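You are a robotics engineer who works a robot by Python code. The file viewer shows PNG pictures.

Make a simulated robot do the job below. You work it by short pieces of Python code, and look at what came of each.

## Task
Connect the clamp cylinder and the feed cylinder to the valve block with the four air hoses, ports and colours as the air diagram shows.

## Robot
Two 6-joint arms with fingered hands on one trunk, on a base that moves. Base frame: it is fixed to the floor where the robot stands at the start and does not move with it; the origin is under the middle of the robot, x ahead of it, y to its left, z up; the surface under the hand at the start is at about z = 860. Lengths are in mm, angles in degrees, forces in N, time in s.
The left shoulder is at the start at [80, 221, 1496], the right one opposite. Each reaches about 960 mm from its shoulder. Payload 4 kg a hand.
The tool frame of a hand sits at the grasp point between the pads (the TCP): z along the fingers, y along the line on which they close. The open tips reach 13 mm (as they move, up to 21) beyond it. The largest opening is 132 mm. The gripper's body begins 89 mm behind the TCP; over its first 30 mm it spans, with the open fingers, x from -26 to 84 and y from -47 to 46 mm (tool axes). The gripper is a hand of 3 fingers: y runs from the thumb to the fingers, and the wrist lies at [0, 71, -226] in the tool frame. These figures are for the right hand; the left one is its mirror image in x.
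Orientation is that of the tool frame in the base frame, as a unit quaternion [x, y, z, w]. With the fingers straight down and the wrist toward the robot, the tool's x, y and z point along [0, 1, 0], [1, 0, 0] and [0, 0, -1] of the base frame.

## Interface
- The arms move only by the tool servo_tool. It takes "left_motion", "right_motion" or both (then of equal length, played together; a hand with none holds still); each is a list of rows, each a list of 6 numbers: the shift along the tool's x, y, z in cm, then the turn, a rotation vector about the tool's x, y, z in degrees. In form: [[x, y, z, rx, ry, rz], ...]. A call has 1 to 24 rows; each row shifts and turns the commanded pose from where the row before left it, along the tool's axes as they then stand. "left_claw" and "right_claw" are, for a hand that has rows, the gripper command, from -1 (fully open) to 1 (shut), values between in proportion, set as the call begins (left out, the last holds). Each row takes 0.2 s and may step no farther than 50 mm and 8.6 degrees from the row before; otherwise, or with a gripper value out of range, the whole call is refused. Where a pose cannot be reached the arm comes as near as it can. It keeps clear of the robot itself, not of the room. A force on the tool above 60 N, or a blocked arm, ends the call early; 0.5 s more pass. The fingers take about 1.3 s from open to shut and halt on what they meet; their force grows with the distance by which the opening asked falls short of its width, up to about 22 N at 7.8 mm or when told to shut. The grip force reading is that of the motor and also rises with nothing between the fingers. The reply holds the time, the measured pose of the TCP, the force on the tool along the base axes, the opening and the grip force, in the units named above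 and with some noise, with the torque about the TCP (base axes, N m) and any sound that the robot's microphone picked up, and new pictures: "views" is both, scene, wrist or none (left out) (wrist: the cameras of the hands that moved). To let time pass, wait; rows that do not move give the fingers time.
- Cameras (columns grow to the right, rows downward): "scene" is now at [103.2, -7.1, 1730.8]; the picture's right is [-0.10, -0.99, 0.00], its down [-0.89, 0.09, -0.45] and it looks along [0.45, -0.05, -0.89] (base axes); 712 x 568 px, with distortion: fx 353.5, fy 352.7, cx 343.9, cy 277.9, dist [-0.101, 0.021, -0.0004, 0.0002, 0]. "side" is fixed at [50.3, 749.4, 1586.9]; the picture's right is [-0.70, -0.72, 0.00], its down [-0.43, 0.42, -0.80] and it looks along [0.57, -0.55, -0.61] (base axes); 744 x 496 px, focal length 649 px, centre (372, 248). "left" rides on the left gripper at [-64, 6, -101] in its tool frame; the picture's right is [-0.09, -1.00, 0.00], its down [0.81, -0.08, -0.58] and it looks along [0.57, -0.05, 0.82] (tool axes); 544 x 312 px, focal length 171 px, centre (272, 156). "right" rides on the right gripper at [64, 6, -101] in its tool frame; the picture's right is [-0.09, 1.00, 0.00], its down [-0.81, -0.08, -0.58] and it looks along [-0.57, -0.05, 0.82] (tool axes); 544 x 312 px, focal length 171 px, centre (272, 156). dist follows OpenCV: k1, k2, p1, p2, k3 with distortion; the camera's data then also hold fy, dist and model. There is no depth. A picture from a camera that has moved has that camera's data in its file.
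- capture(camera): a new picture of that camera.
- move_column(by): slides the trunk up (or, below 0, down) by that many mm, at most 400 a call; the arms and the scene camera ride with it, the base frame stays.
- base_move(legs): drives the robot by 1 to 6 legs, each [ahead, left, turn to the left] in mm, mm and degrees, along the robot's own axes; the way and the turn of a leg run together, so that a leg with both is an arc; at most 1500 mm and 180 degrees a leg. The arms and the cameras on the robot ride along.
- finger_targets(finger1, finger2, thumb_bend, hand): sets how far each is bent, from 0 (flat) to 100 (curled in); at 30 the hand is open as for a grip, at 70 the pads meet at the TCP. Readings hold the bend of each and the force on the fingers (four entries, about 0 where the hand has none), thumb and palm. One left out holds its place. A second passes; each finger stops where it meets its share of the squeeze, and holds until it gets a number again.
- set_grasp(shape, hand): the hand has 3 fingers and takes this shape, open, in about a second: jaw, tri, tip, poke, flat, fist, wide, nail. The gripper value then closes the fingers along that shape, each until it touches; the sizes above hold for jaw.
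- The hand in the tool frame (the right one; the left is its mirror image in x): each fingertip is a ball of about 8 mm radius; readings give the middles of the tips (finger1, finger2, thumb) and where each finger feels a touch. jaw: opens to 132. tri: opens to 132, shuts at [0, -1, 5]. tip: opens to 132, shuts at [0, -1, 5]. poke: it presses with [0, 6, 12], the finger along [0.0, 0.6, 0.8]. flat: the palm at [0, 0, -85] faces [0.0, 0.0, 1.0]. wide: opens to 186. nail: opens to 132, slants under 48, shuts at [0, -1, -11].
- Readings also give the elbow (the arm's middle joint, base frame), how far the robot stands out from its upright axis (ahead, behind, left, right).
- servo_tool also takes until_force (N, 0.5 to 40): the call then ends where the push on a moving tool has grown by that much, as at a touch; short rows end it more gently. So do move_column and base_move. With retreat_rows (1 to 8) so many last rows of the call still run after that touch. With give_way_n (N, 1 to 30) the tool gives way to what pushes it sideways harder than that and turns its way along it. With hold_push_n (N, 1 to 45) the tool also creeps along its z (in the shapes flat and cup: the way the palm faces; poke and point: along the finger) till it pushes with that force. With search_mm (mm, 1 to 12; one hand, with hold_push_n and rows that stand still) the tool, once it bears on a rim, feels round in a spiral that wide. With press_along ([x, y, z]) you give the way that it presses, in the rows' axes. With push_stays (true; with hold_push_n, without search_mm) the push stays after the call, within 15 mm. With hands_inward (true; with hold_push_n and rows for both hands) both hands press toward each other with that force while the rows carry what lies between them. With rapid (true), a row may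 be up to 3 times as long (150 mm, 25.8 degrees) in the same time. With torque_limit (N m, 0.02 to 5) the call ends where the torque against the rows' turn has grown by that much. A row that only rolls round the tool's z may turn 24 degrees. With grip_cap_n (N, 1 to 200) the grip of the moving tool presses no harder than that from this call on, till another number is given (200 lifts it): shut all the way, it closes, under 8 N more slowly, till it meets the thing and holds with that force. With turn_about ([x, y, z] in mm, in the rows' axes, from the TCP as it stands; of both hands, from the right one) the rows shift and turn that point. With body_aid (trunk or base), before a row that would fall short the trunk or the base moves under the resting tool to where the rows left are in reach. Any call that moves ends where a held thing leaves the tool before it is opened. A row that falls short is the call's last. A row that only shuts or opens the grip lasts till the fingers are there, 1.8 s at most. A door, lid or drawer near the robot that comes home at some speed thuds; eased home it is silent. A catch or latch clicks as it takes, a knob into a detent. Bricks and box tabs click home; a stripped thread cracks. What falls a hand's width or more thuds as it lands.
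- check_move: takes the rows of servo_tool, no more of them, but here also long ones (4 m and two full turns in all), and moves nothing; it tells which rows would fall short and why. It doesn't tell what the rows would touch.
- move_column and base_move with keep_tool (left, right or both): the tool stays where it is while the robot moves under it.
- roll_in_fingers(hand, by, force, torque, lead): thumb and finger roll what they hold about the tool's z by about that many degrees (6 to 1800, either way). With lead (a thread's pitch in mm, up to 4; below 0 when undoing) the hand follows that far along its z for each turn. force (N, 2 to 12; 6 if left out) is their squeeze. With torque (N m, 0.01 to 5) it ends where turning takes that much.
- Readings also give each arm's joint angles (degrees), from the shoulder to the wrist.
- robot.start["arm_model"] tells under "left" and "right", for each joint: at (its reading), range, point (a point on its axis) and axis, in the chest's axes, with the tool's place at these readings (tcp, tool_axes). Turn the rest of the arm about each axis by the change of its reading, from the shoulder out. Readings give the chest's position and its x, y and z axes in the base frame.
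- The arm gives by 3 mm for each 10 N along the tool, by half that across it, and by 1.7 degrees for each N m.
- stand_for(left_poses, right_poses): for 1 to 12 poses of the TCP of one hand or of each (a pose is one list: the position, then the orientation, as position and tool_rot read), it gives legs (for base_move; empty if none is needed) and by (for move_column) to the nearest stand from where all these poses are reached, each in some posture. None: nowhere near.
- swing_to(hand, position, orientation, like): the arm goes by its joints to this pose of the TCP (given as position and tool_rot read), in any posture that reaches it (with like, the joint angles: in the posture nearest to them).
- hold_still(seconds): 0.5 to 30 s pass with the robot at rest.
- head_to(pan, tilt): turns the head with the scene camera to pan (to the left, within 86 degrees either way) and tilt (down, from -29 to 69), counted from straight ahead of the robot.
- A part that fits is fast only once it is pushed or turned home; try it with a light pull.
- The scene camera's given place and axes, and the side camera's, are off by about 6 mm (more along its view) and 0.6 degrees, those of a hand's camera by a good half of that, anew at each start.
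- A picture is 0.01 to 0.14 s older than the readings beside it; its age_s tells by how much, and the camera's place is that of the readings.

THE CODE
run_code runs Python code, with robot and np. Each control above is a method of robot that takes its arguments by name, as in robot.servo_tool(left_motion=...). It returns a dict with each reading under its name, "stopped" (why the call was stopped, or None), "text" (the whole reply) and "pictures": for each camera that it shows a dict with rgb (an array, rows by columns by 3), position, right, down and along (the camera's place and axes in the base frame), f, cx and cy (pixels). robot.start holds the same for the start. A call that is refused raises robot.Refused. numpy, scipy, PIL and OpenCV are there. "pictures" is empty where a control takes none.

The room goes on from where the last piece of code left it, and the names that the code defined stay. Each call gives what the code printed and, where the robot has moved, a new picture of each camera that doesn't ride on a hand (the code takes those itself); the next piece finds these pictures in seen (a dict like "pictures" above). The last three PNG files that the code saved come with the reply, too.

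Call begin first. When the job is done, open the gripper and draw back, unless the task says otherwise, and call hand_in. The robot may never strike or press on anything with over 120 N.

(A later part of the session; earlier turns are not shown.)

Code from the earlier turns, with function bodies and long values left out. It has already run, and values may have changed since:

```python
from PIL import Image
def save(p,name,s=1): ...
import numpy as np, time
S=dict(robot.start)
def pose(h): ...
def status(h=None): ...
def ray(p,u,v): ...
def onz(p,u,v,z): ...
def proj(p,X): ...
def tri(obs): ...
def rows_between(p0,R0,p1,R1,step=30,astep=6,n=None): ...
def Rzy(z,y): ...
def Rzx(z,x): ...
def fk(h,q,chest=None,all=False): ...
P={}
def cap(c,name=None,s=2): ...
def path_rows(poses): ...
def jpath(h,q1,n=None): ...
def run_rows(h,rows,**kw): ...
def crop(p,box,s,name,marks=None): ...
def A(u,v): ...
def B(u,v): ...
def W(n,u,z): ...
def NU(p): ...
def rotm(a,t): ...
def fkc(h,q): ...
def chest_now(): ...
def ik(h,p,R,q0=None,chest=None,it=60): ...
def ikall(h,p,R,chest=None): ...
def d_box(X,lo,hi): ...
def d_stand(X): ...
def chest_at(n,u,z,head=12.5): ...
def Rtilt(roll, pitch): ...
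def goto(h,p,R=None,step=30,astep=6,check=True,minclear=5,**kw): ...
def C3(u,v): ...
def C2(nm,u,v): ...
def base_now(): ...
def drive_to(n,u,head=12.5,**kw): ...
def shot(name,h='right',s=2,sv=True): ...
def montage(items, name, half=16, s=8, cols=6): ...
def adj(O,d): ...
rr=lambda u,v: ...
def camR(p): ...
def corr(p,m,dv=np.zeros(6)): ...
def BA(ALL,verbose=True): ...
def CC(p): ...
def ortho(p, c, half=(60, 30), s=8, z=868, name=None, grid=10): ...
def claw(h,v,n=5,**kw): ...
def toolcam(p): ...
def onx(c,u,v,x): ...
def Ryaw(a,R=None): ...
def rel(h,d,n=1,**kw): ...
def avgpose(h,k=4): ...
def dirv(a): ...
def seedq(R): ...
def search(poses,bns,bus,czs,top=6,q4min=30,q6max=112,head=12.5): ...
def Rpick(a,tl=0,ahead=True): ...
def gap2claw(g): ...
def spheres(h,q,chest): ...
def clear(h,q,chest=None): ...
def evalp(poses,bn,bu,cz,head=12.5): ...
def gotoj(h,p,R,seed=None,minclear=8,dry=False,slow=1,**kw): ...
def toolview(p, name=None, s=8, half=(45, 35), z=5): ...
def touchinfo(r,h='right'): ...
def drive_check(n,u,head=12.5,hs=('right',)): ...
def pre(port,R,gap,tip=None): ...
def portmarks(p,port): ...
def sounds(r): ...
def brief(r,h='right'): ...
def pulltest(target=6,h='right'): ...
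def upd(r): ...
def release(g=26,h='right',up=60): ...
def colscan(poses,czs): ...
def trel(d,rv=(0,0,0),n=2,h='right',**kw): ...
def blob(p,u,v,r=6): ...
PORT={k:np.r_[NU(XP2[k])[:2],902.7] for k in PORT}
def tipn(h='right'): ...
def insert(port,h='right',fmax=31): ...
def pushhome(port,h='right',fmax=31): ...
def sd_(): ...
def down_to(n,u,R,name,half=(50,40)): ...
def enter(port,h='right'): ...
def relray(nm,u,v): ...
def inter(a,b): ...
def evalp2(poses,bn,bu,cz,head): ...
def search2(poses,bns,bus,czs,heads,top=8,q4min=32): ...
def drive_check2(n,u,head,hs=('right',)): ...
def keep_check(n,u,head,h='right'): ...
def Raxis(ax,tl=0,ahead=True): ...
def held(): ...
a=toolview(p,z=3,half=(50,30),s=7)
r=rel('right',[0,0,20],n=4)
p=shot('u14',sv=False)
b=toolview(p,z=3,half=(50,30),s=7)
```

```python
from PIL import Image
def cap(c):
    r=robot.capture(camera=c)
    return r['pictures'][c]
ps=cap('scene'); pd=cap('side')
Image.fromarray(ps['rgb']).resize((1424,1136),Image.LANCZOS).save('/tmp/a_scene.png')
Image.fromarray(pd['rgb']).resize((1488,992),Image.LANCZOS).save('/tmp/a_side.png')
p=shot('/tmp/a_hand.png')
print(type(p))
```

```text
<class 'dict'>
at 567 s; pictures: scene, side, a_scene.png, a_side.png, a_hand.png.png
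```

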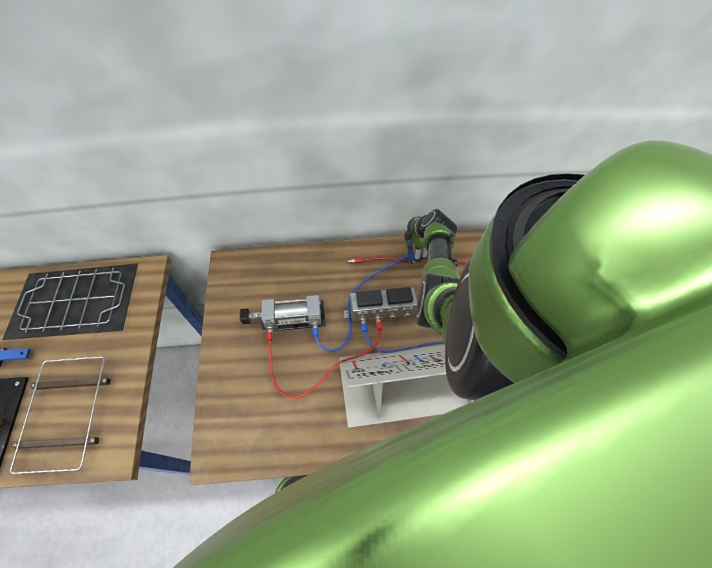

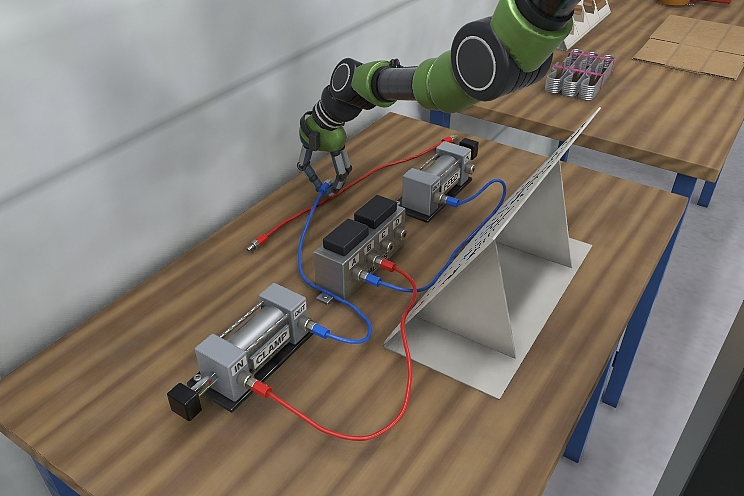

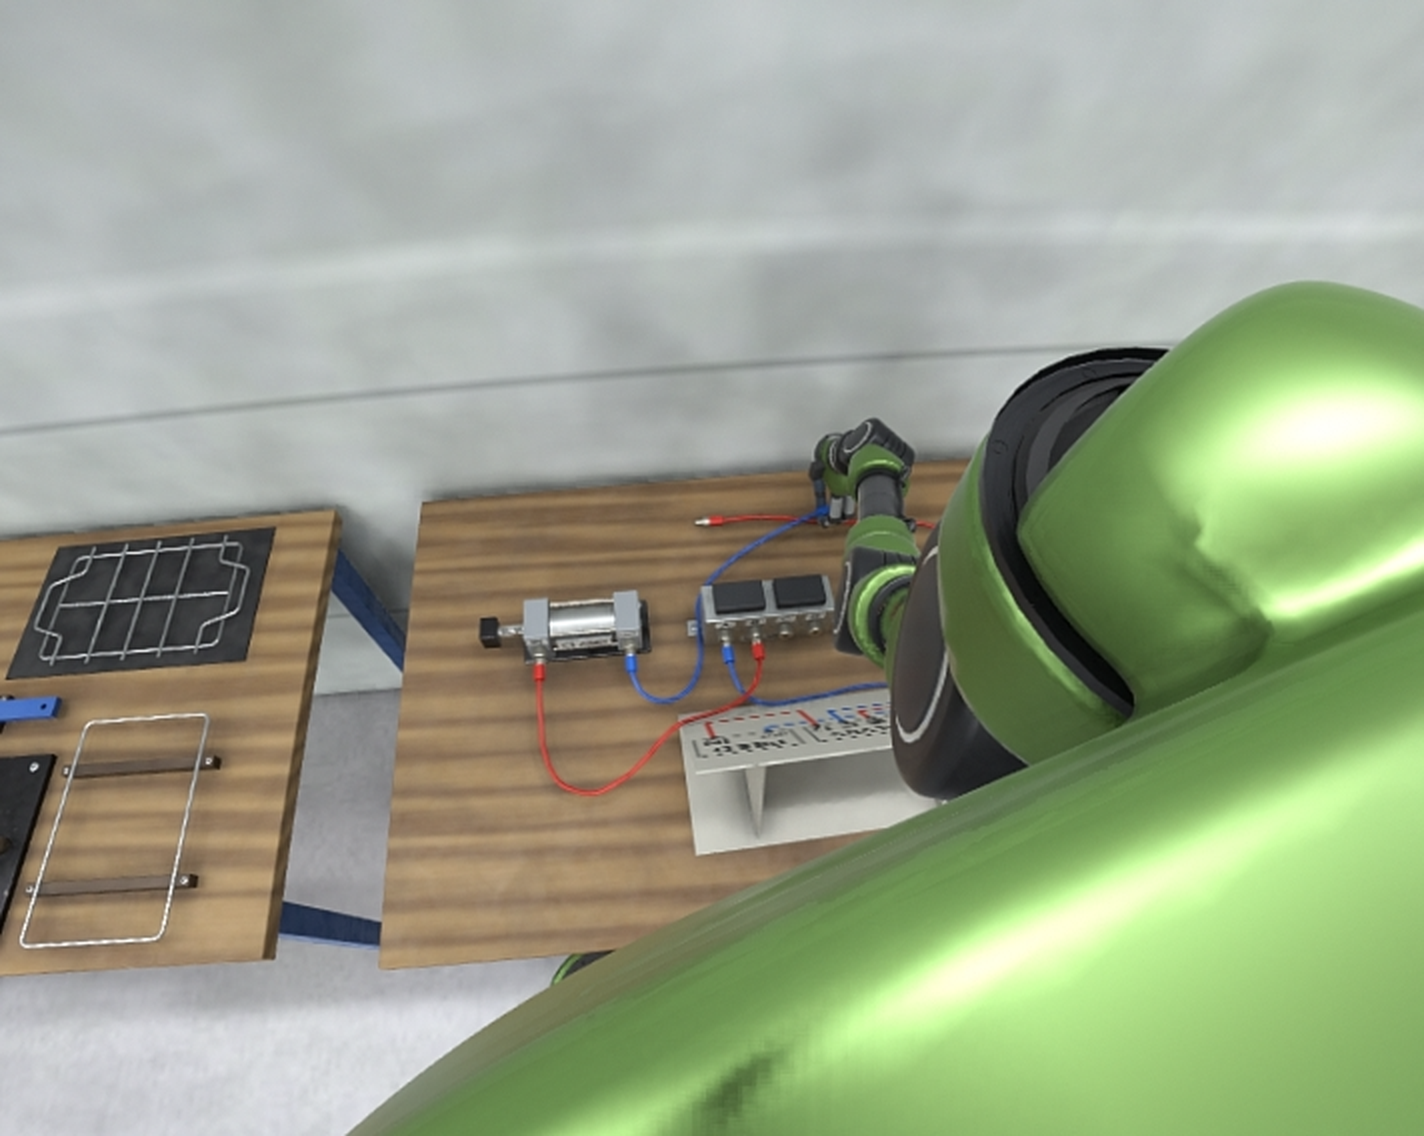

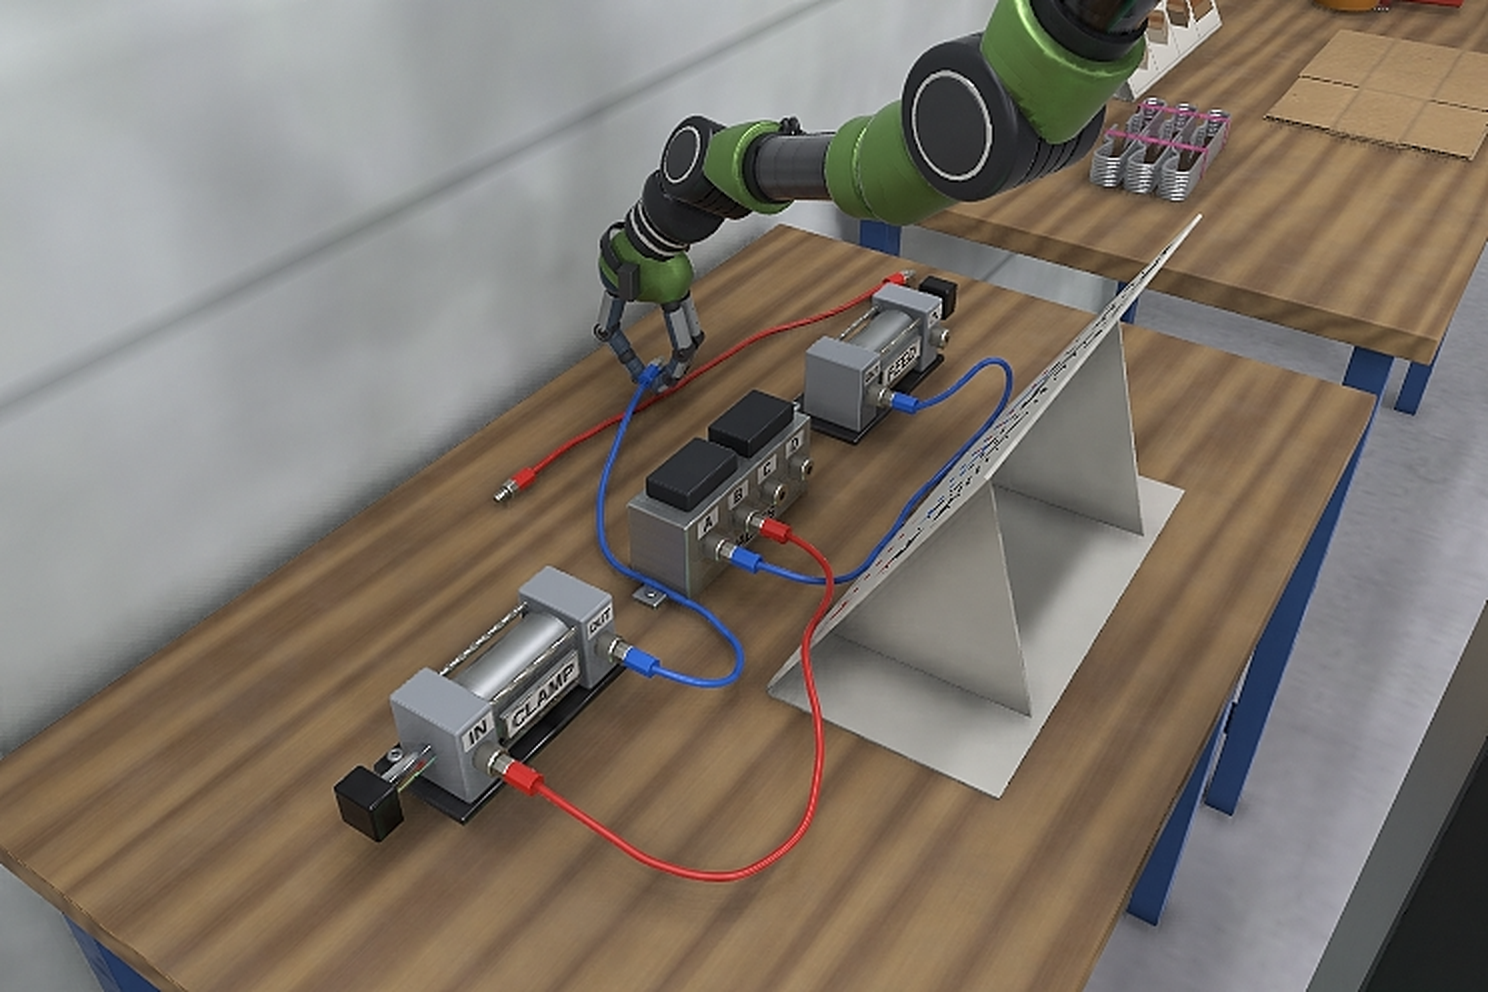

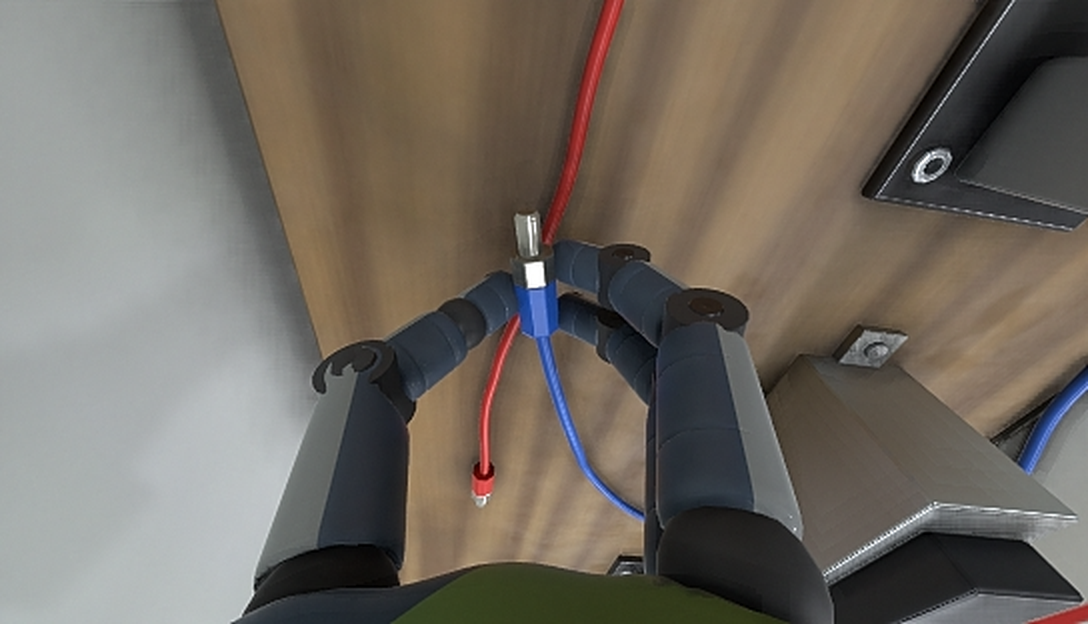

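```python
TIP=np.array([31.8,1.3,1.5])
RC=Rpick(0.7,2,True)
poses=[(pre('C',RC,8)+[0,0,25],RC),(pre('C',RC,-15),RC)]
res=search(poses,[25,33,40],[100,130,160,190],[1584],top=8)
for (n,u,z,d) in [(860,-130,1000,-77),(800,-100,1100,-60),(720,-60,1180,-40)]:
    R=Rpick(d,0,True);q,e=ik('right',W(n,u,z),R,np.array(sd_()));print(n,u,z,d,q.round(),round(e,1),clear('right',q))
```

```text
(16, 40, 190, 1584, [(16, [10, 26, 51, 41, -88, 74]), (38, [9, 36, 30, 42, -78, 66])])
(15, 33, 100, 1584, [(15, [0, 26, 52, 43, -81, 81]), (37, [0, 36, 30, 45, -73, 73])])
(14, 40, 160, 1584, [(14, [7, 25, 53, 42, -86, 77]), (33, [6, 34, 33, 43, -78, 69])])
(13, 40, 130, 1584, [(13, [3, 24, 54, 42, -84, 79]), (30, [3, 33, 34, 43, -76, 72])])
(12, 40, 100, 1584, [(12, [0, 24, 54, 43, -82, 82]), (29, [0, 33, 35, 44, -74, 74])])
860 -130 1000 -77 [ 45.  15.   0.  80.  22. -61. 145.] 0.2 (23, 'stand', 'elbow')
800 -100 1100 -60 [ 46.   9.   0. 105.  28. -85. 137.] 0.0 (8, 'stand', 'elbow')
720 -60 1180 -40 [  46.    5.    0.  125.   38. -108.  132.] 0.0 (7, 'stand', 'elbow')
at 567 s; pictures: none, as the robot has not moved
```

```python
R=Rpick(-75,0,True)
r=goto('right',W(880,-135,960),R,step=12);brief(r);held()
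r=goto('right',W(835,-115,1020),Rpick(-70,0,True),step=12,astep=2);brief(r);held()
for b in [(100,150,40.4),(60,150,40.4),(60,150,25),(35,150,12.5),(35,150,40.4)]: print(b,keep_check(*b))
p=shot('c1')
```

```text
[ 880.7 -134.3  960.8] F [-0.   0.4  0.3] gap 9.7 gf 21.8 ff [10.4, 11.4] 21.9 None []
[ 834.4 -114.7 1018.5] F [ 0.7  0.3 -0.8] gap 9.7 gf 21.6 ff [10.5, 11.4] 21.9 None []
(100, 150, 40.4) (((12, 'stand', 'elbow'), 0, [45.0, 11.0, 88.0, 25.0, -68.0, 140.0]), 0, 75.0)
(60, 150, 40.4) (((12, 'stand', 'elbow'), 0, [45.0, 11.0, 88.0, 25.0, -68.0, 140.0]), 0, 64.0)
(60, 150, 25) (((12, 'stand', 'elbow'), 0, [45.0, 11.0, 88.0, 25.0, -68.0, 140.0]), 0, 49.0)
(35, 150, 12.5) (((12, 'stand', 'elbow'), 0, [45.0, 11.0, 88.0, 25.0, -68.0, 140.0]), 26, 6.0)
(35, 150, 40.4) (((12, 'stand', 'elbow'), 0, [45.0, 11.0, 88.0, 25.0, -68.0, 140.0]), 0, 55.0)
at 572 s; pictures: scene, side, c1.png
```

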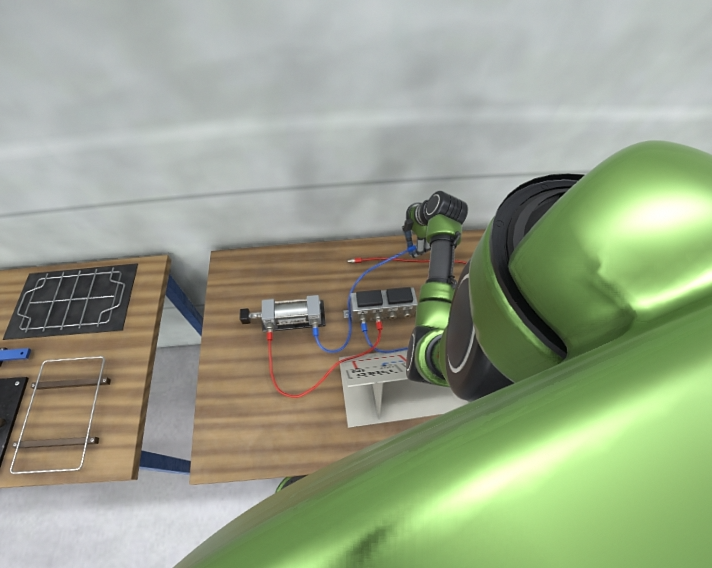

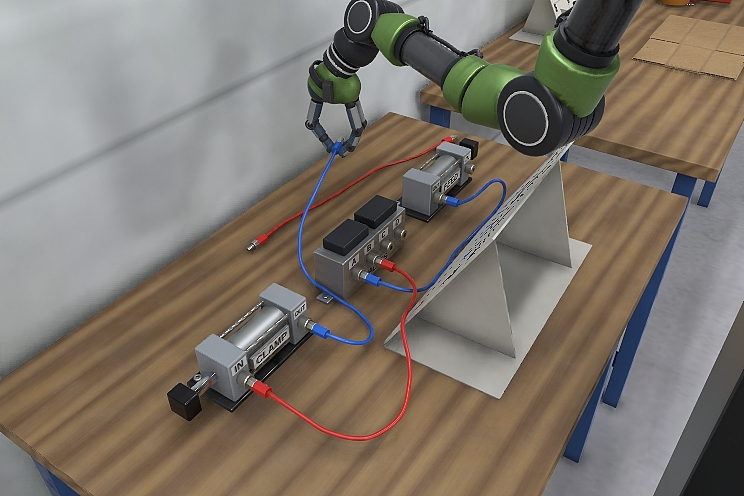

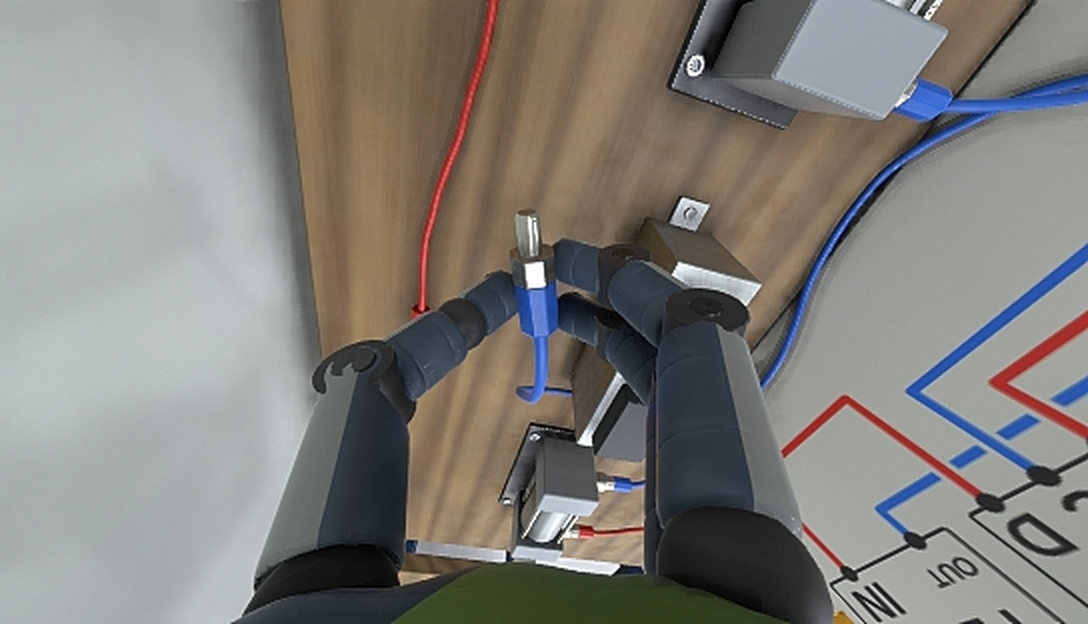

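```python
r=drive_to(45,150,40.4,keep_tool='right');brief(r);held()
for (n,u,z,d) in [(780,-80,1080,-55),(720,-50,1130,-35),(670,-40,1150,-10)]:
    R=Rpick(d,0,True);q,e=ik('right',W(n,u,z),R,np.array(sd_()));print(n,u,z,d,q.round(),round(e,1),clear('right',q))
p=shot('c2')
```

```text
base [ 43.5 149.6] 40.9 None
[ 835.1 -113.8 1019.6] F [ 0.3  0.  -0.8] gap 9.7 gf 22.1 ff [10.5, 11.4] 21.8 None []
780 -80 1080 -55 [ 41.  22.   0.  82.  29. -77. 133.] 0.0 (48, 'stand', 'elbow')
720 -50 1130 -35 [ 40.  18.   0.  98.  36. -96. 124.] 0.0 (47, 'stand', 'elbow')
670 -40 1150 -10 [  41.   16.    0.  104.   45. -114.  109.] 0.1 (49, 'stand', 'elbow')
at 575 s; pictures: scene, side, c2.png
```

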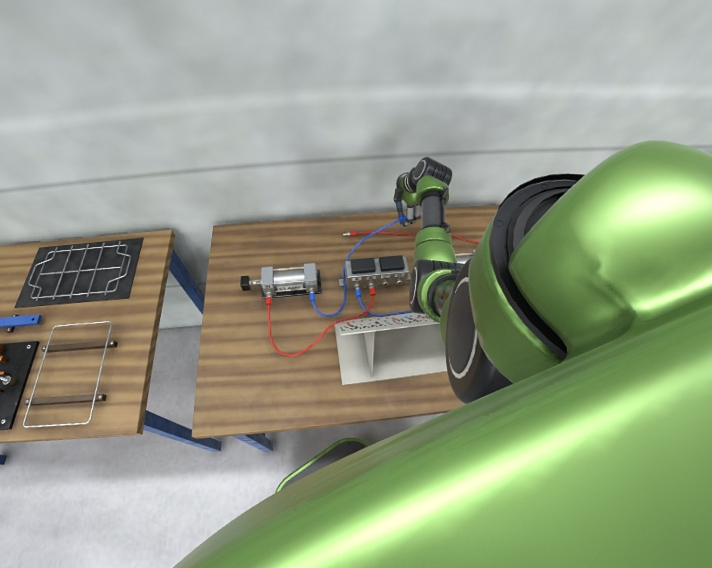

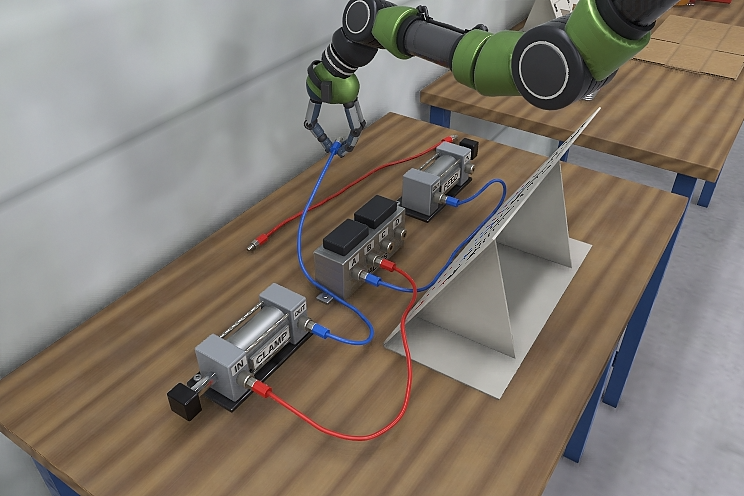

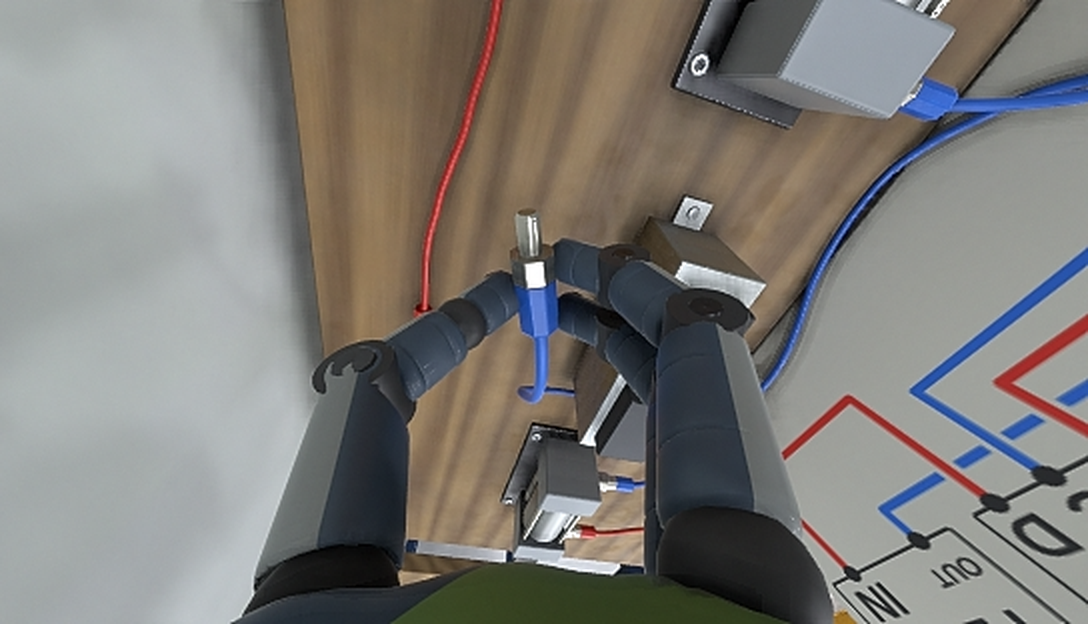

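```python
r=goto('right',W(780,-85,1090),Rpick(-55,0,True),step=12,astep=2.5);brief(r);held()
r=goto('right',W(715,-70,1150),Rpick(-38,0,True),step=12,astep=2.5);brief(r);held()
print(keep_check(35,150,12.5))
p=shot('c3')
```

```text
[ 778.8  -84.4 1091.3] F [-0.4  1.4 -0.8] gap 9.7 gf 21.8 ff [10.6, 11.3] 22.0 None []
[ 714.3  -70.8 1148.4] F [-0.1  0.1 -0.4] gap 9.6 gf 22.3 ff [10.6, 11.3] 22.0 None []
(((47, 'stand', 'elbow'), 0, [43.0, 18.0, 101.0, 36.0, -99.0, 126.0]), 0, 79.0)
at 579 s; pictures: scene, side, c3.png
```

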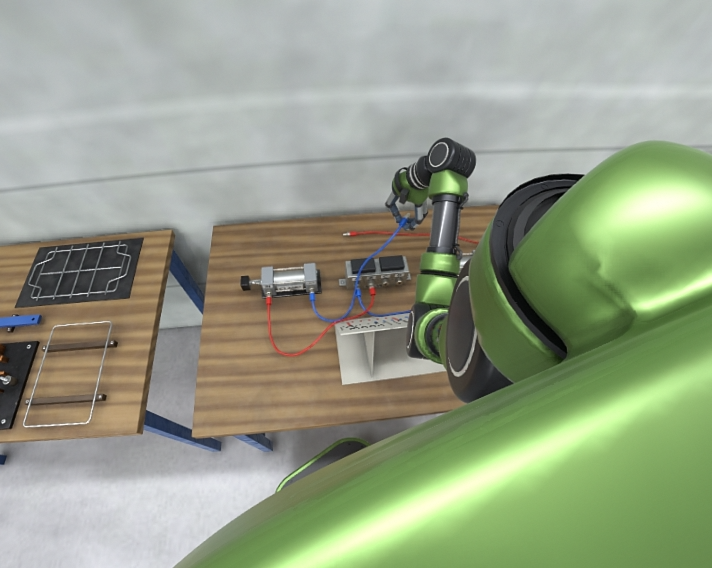

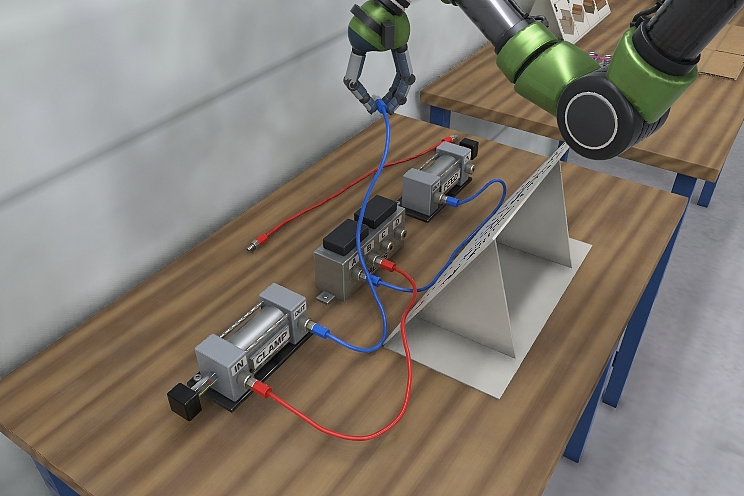

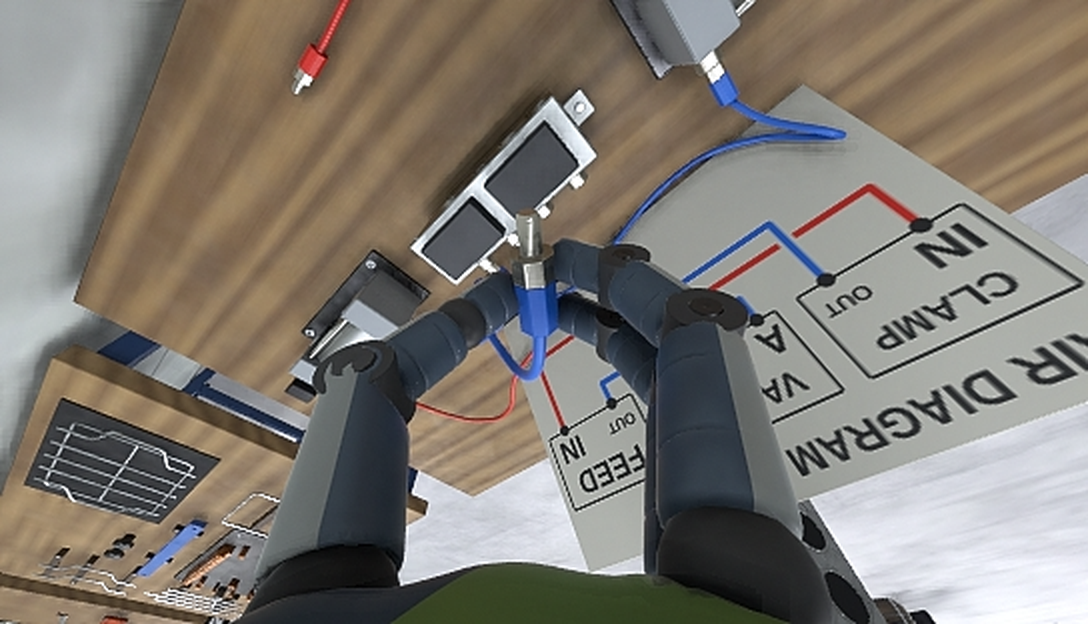

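```python
r=drive_to(36,160,12.5,keep_tool='right');brief(r);held()
r=goto('right',W(660,-55,1140),Rpick(-15,0,True),step=12,astep=2.5);brief(r);held()
r=goto('right',W(625,-42,1080),Rpick(0.7,2,True),step=12,astep=2.5);brief(r);held()
p=shot('c4')
```

```text
base [ 35.5 156.6] 12.1 None
[ 715.4  -69.2 1147.7] F [ 0.1  0.2 -0.1] gap 9.6 gf 22.4 ff [10.6, 11.4] 21.9 None []
[ 659.5  -56.1 1140.2] F [0.4 0.2 0. ] gap 9.6 gf 21.5 ff [10.8, 11.5] 22.0 None []
[ 625.4  -42.4 1080.8] F [-0.3 -0.6 -0.3] gap 9.6 gf 22.1 ff [10.6, 11.6] 22.0 None []
at 591 s; pictures: scene, side, c4.png
```

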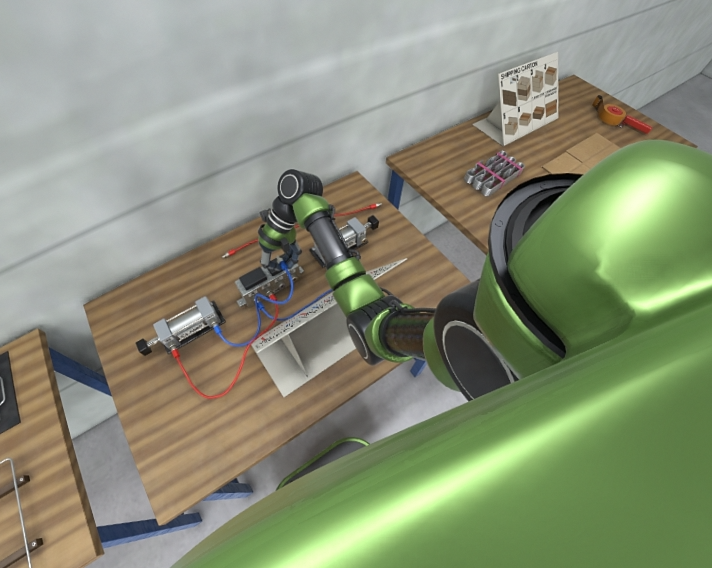

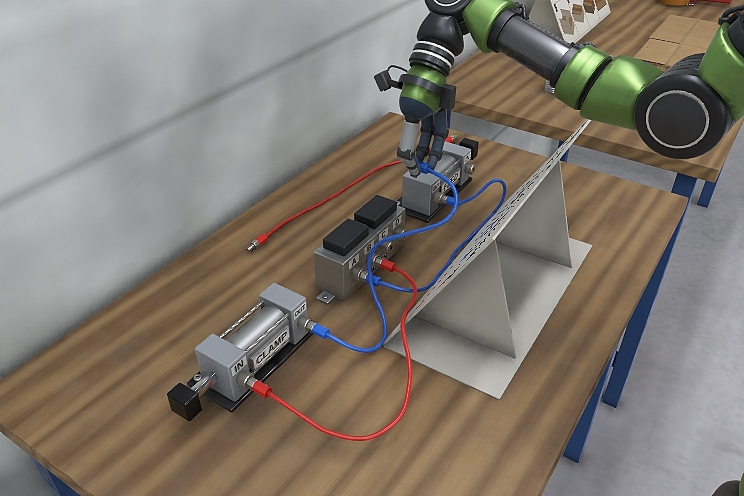

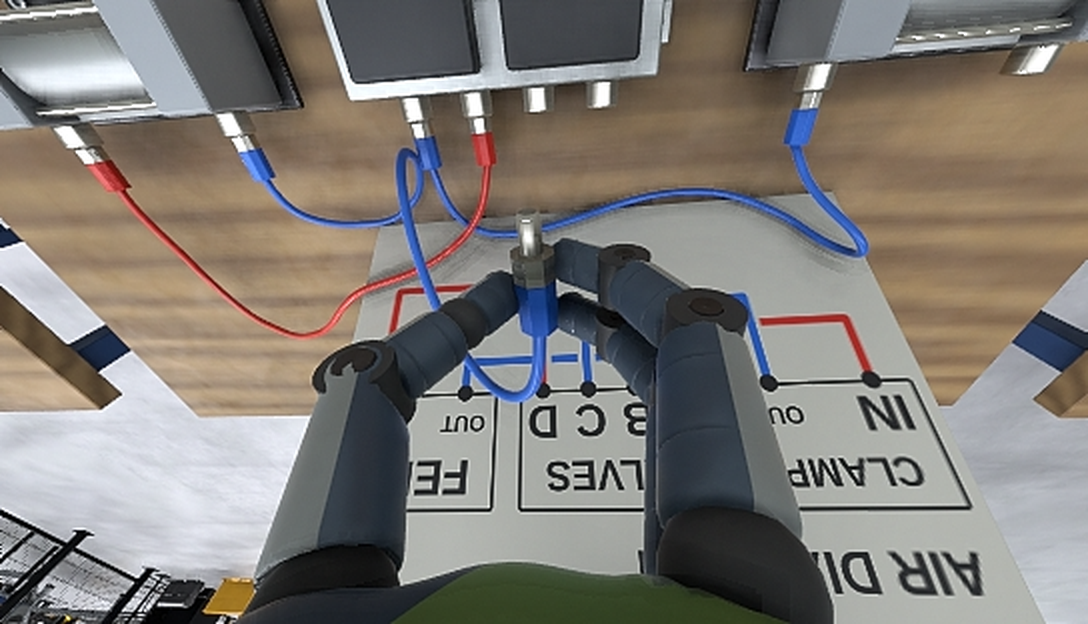

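```python
r=goto('right',W(622,-60,1020),RC,step=12,astep=2.5);brief(r);held()
r=goto('right',W(624,-60,965),RC,step=12,astep=2.5);brief(r);held()
p=shot('c5')
pd=cap('side');crop(pd,(280,130,540,380),4,'side_c.png')
```

```text
[ 622.5  -61.4 1020. ] F [ 0.4 -0.2  0.1] gap 9.7 gf 22.0 ff [10.3, 12.0] 22.2 None []
[622.7 -59.4 963.4] F [-0.4  0.1 -0.1] gap 9.7 gf 21.7 ff [10.4, 12.1] 22.1 None []
at 594 s; pictures: scene, side, c5.png, side_c.png
```

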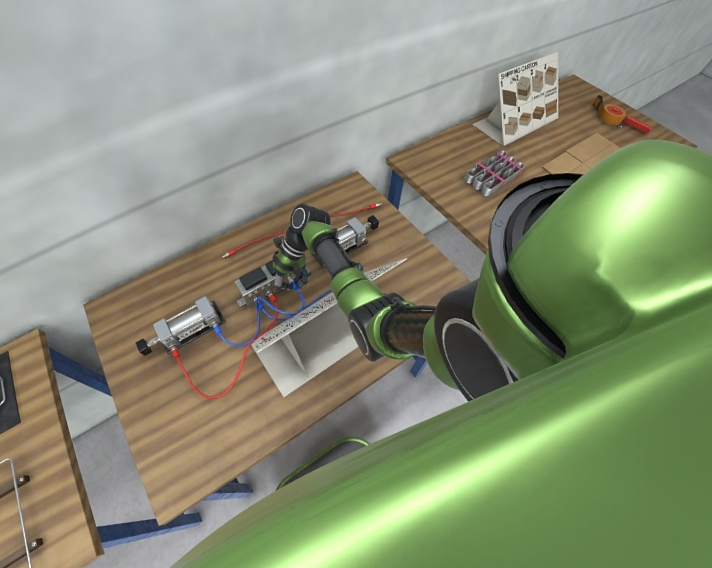

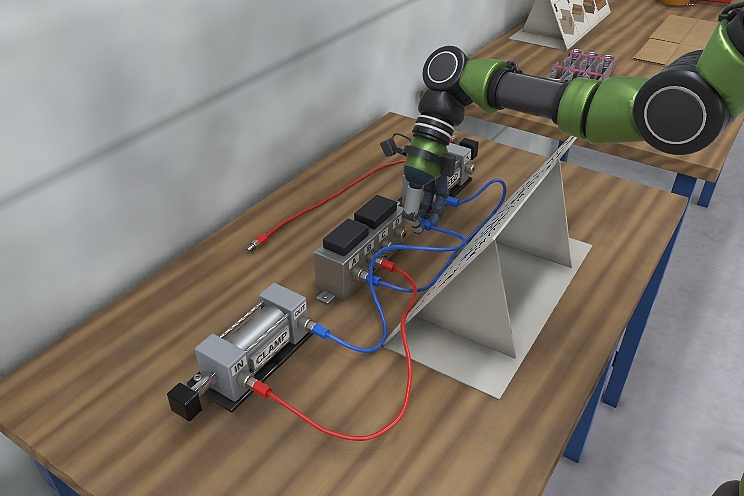

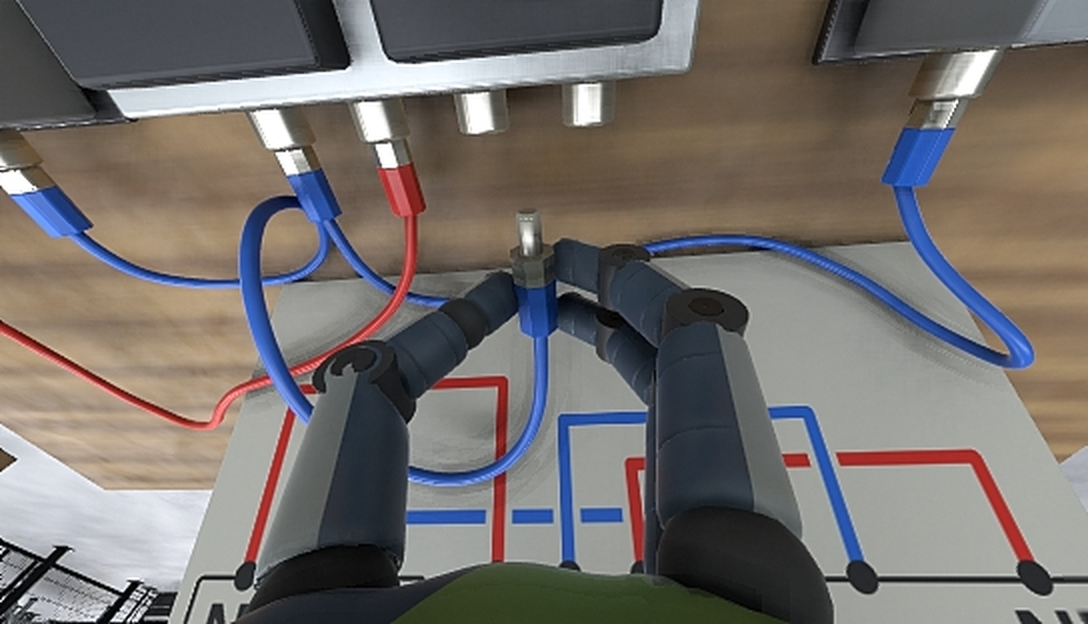

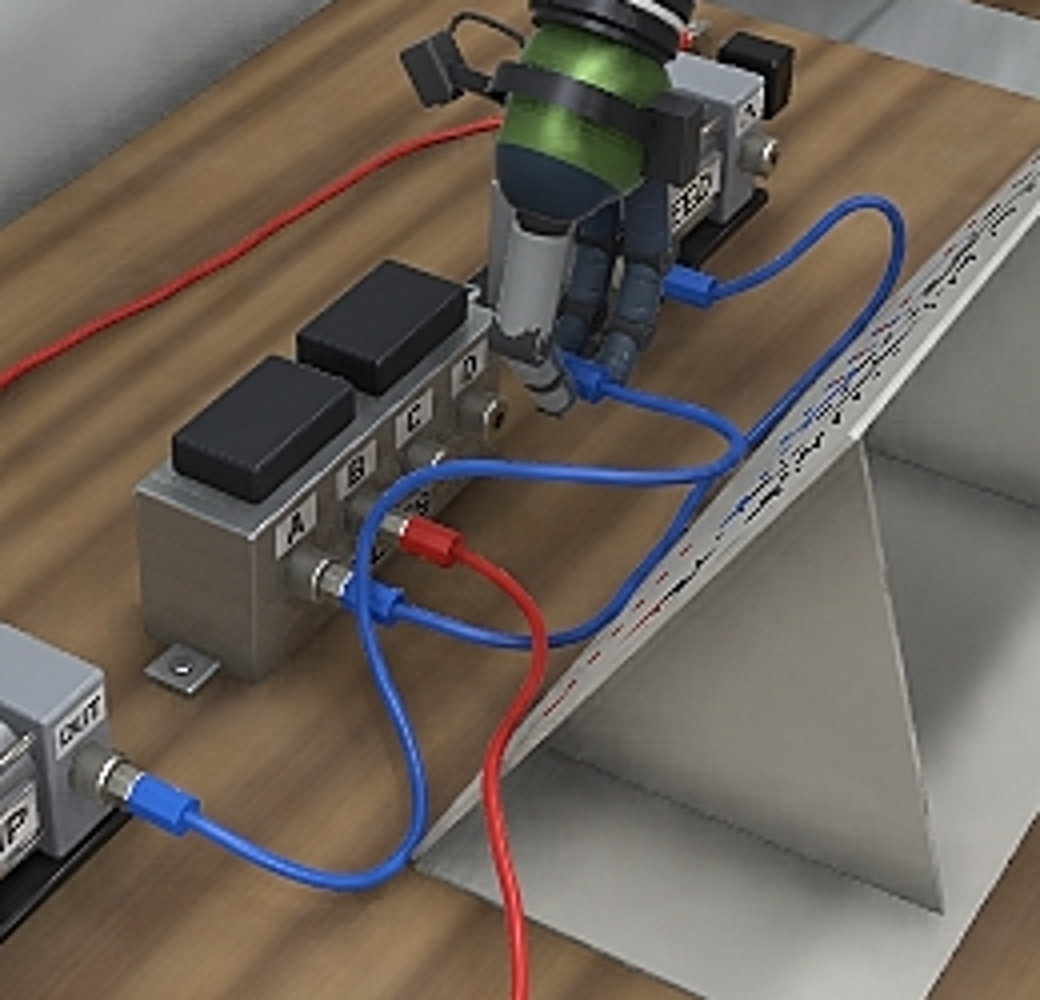

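```python
r=goto('right',pre('C',RC,8)+[0,0,25],RC,step=8,minclear=3);brief(r);held()
r=goto('right',pre('C',RC,6),RC,step=5,minclear=0,until_force=5);brief(r);held()
p=shot('c6')
a=toolview(p,None,z=1.5,half=(65,35),s=7);b=toolview(P['/tmp/a_hand.png'],None,z=1.5,half=(65,35),s=7)
Image.fromarray(np.hstack([a,b])).save('tv.png')
pp,R=pose('right');print('port in tool',R.inv().apply(W(*PORT['C'])-pp))
pd=cap('side');crop(pd,(330,200,450,320),8,'side_c.png')
```

```text
[631.1 -40.4 930.2] F [ 0.4 -0.8  0.1] gap 9.7 gf 21.8 ff [10.2, 12.2] 22.1 None []
[633.8 -40.2 905. ] F [ 0.6  0.4 -0.4] gap 9.7 gf 22.4 ff [10.2, 12.3] 22.1 None []
port in tool [37.1  1.5  2.2]
at 598 s; pictures: scene, side, c6.png, tv.png, side_c.png
```

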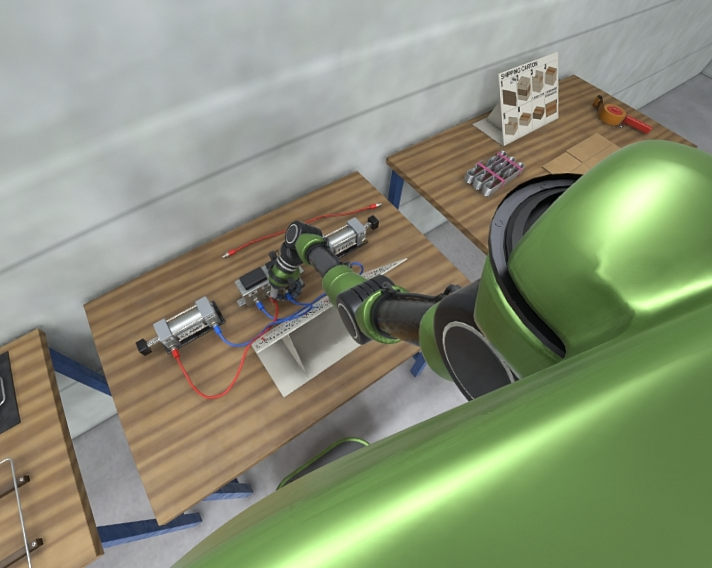

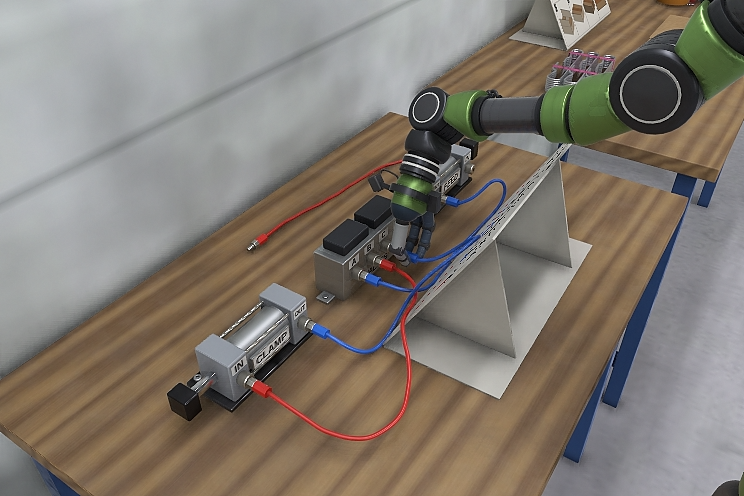

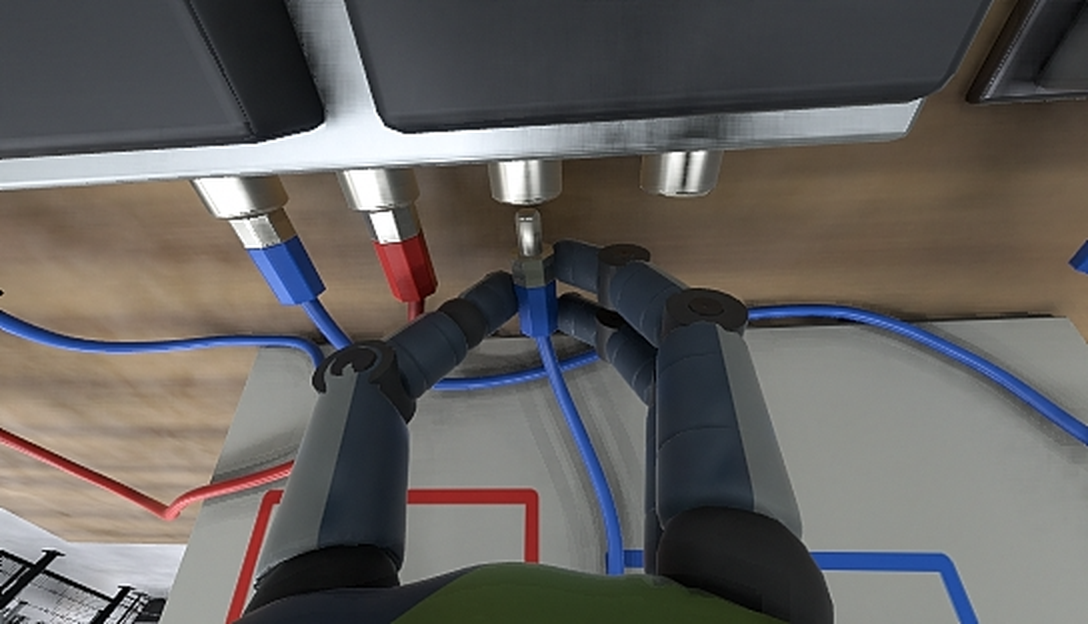

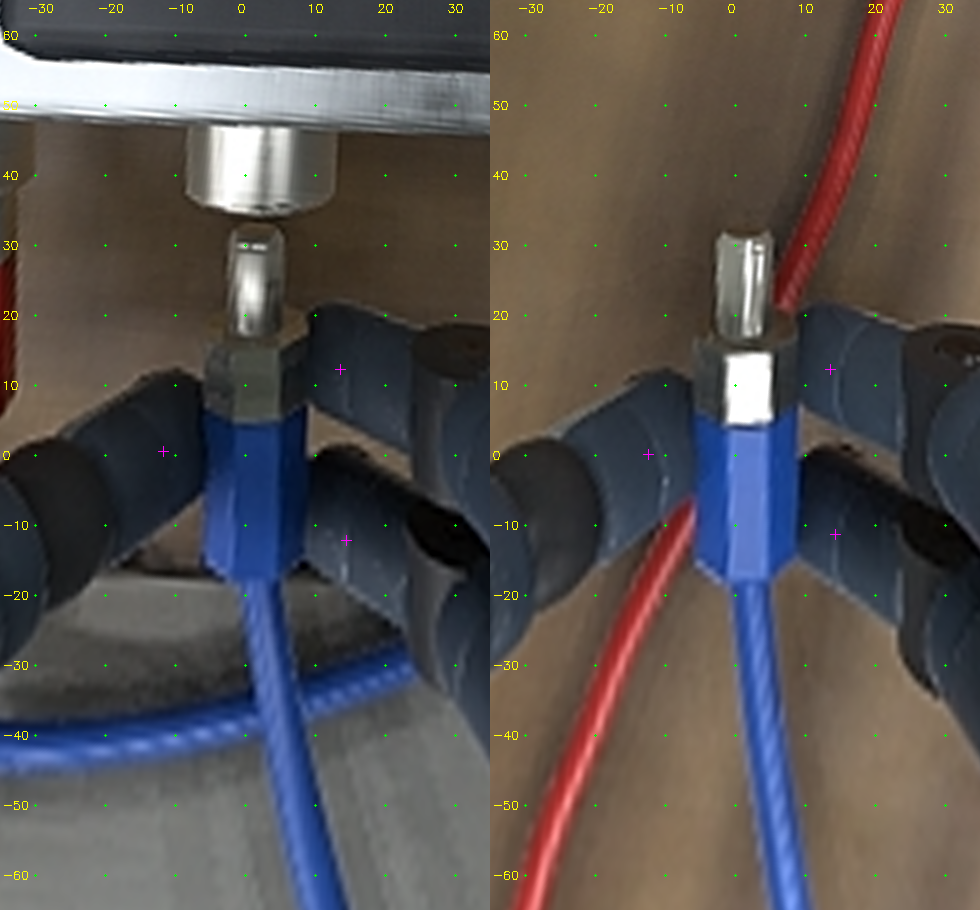

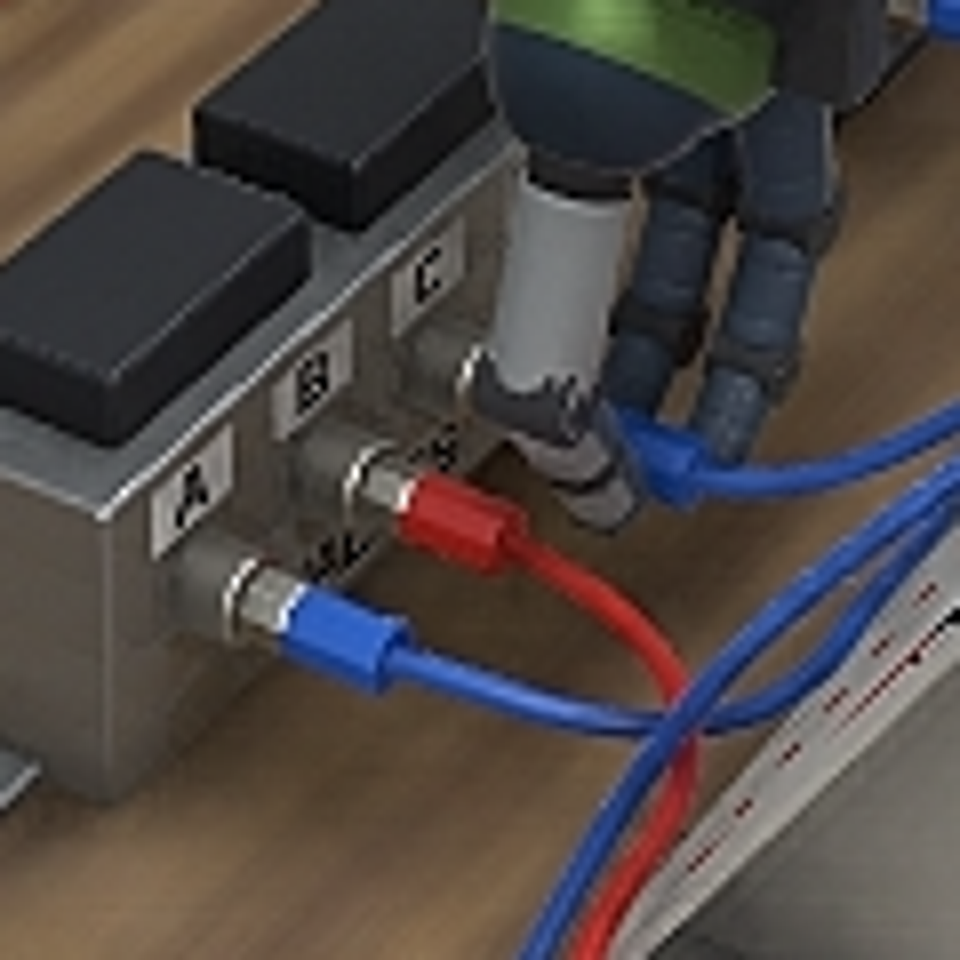

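```python
r=trel([0,0.7,0.5]);brief(r)
ok=enter('C');print(ok)
p=shot('c7',sv=False)
toolview(p,'tv.png',z=1.5,half=(55,35),s=7);
```

```text
[633.4 -40.1 904.1] F [-0.  -0.2 -0.4] gap 9.7 gf 22.5 ff [10.2, 12.2] 22.2 None []
[639.  -38.6 903.7] F [-2.1 -0.8  0.1] gap 9.7 gf 22.6 ff [10.3, 12.2] 22.2 stopped in row 10 (right hand): the force on the tool changed by as mu []
depth -0.0
False
at 602 s; pictures: scene, side, tv.png
```

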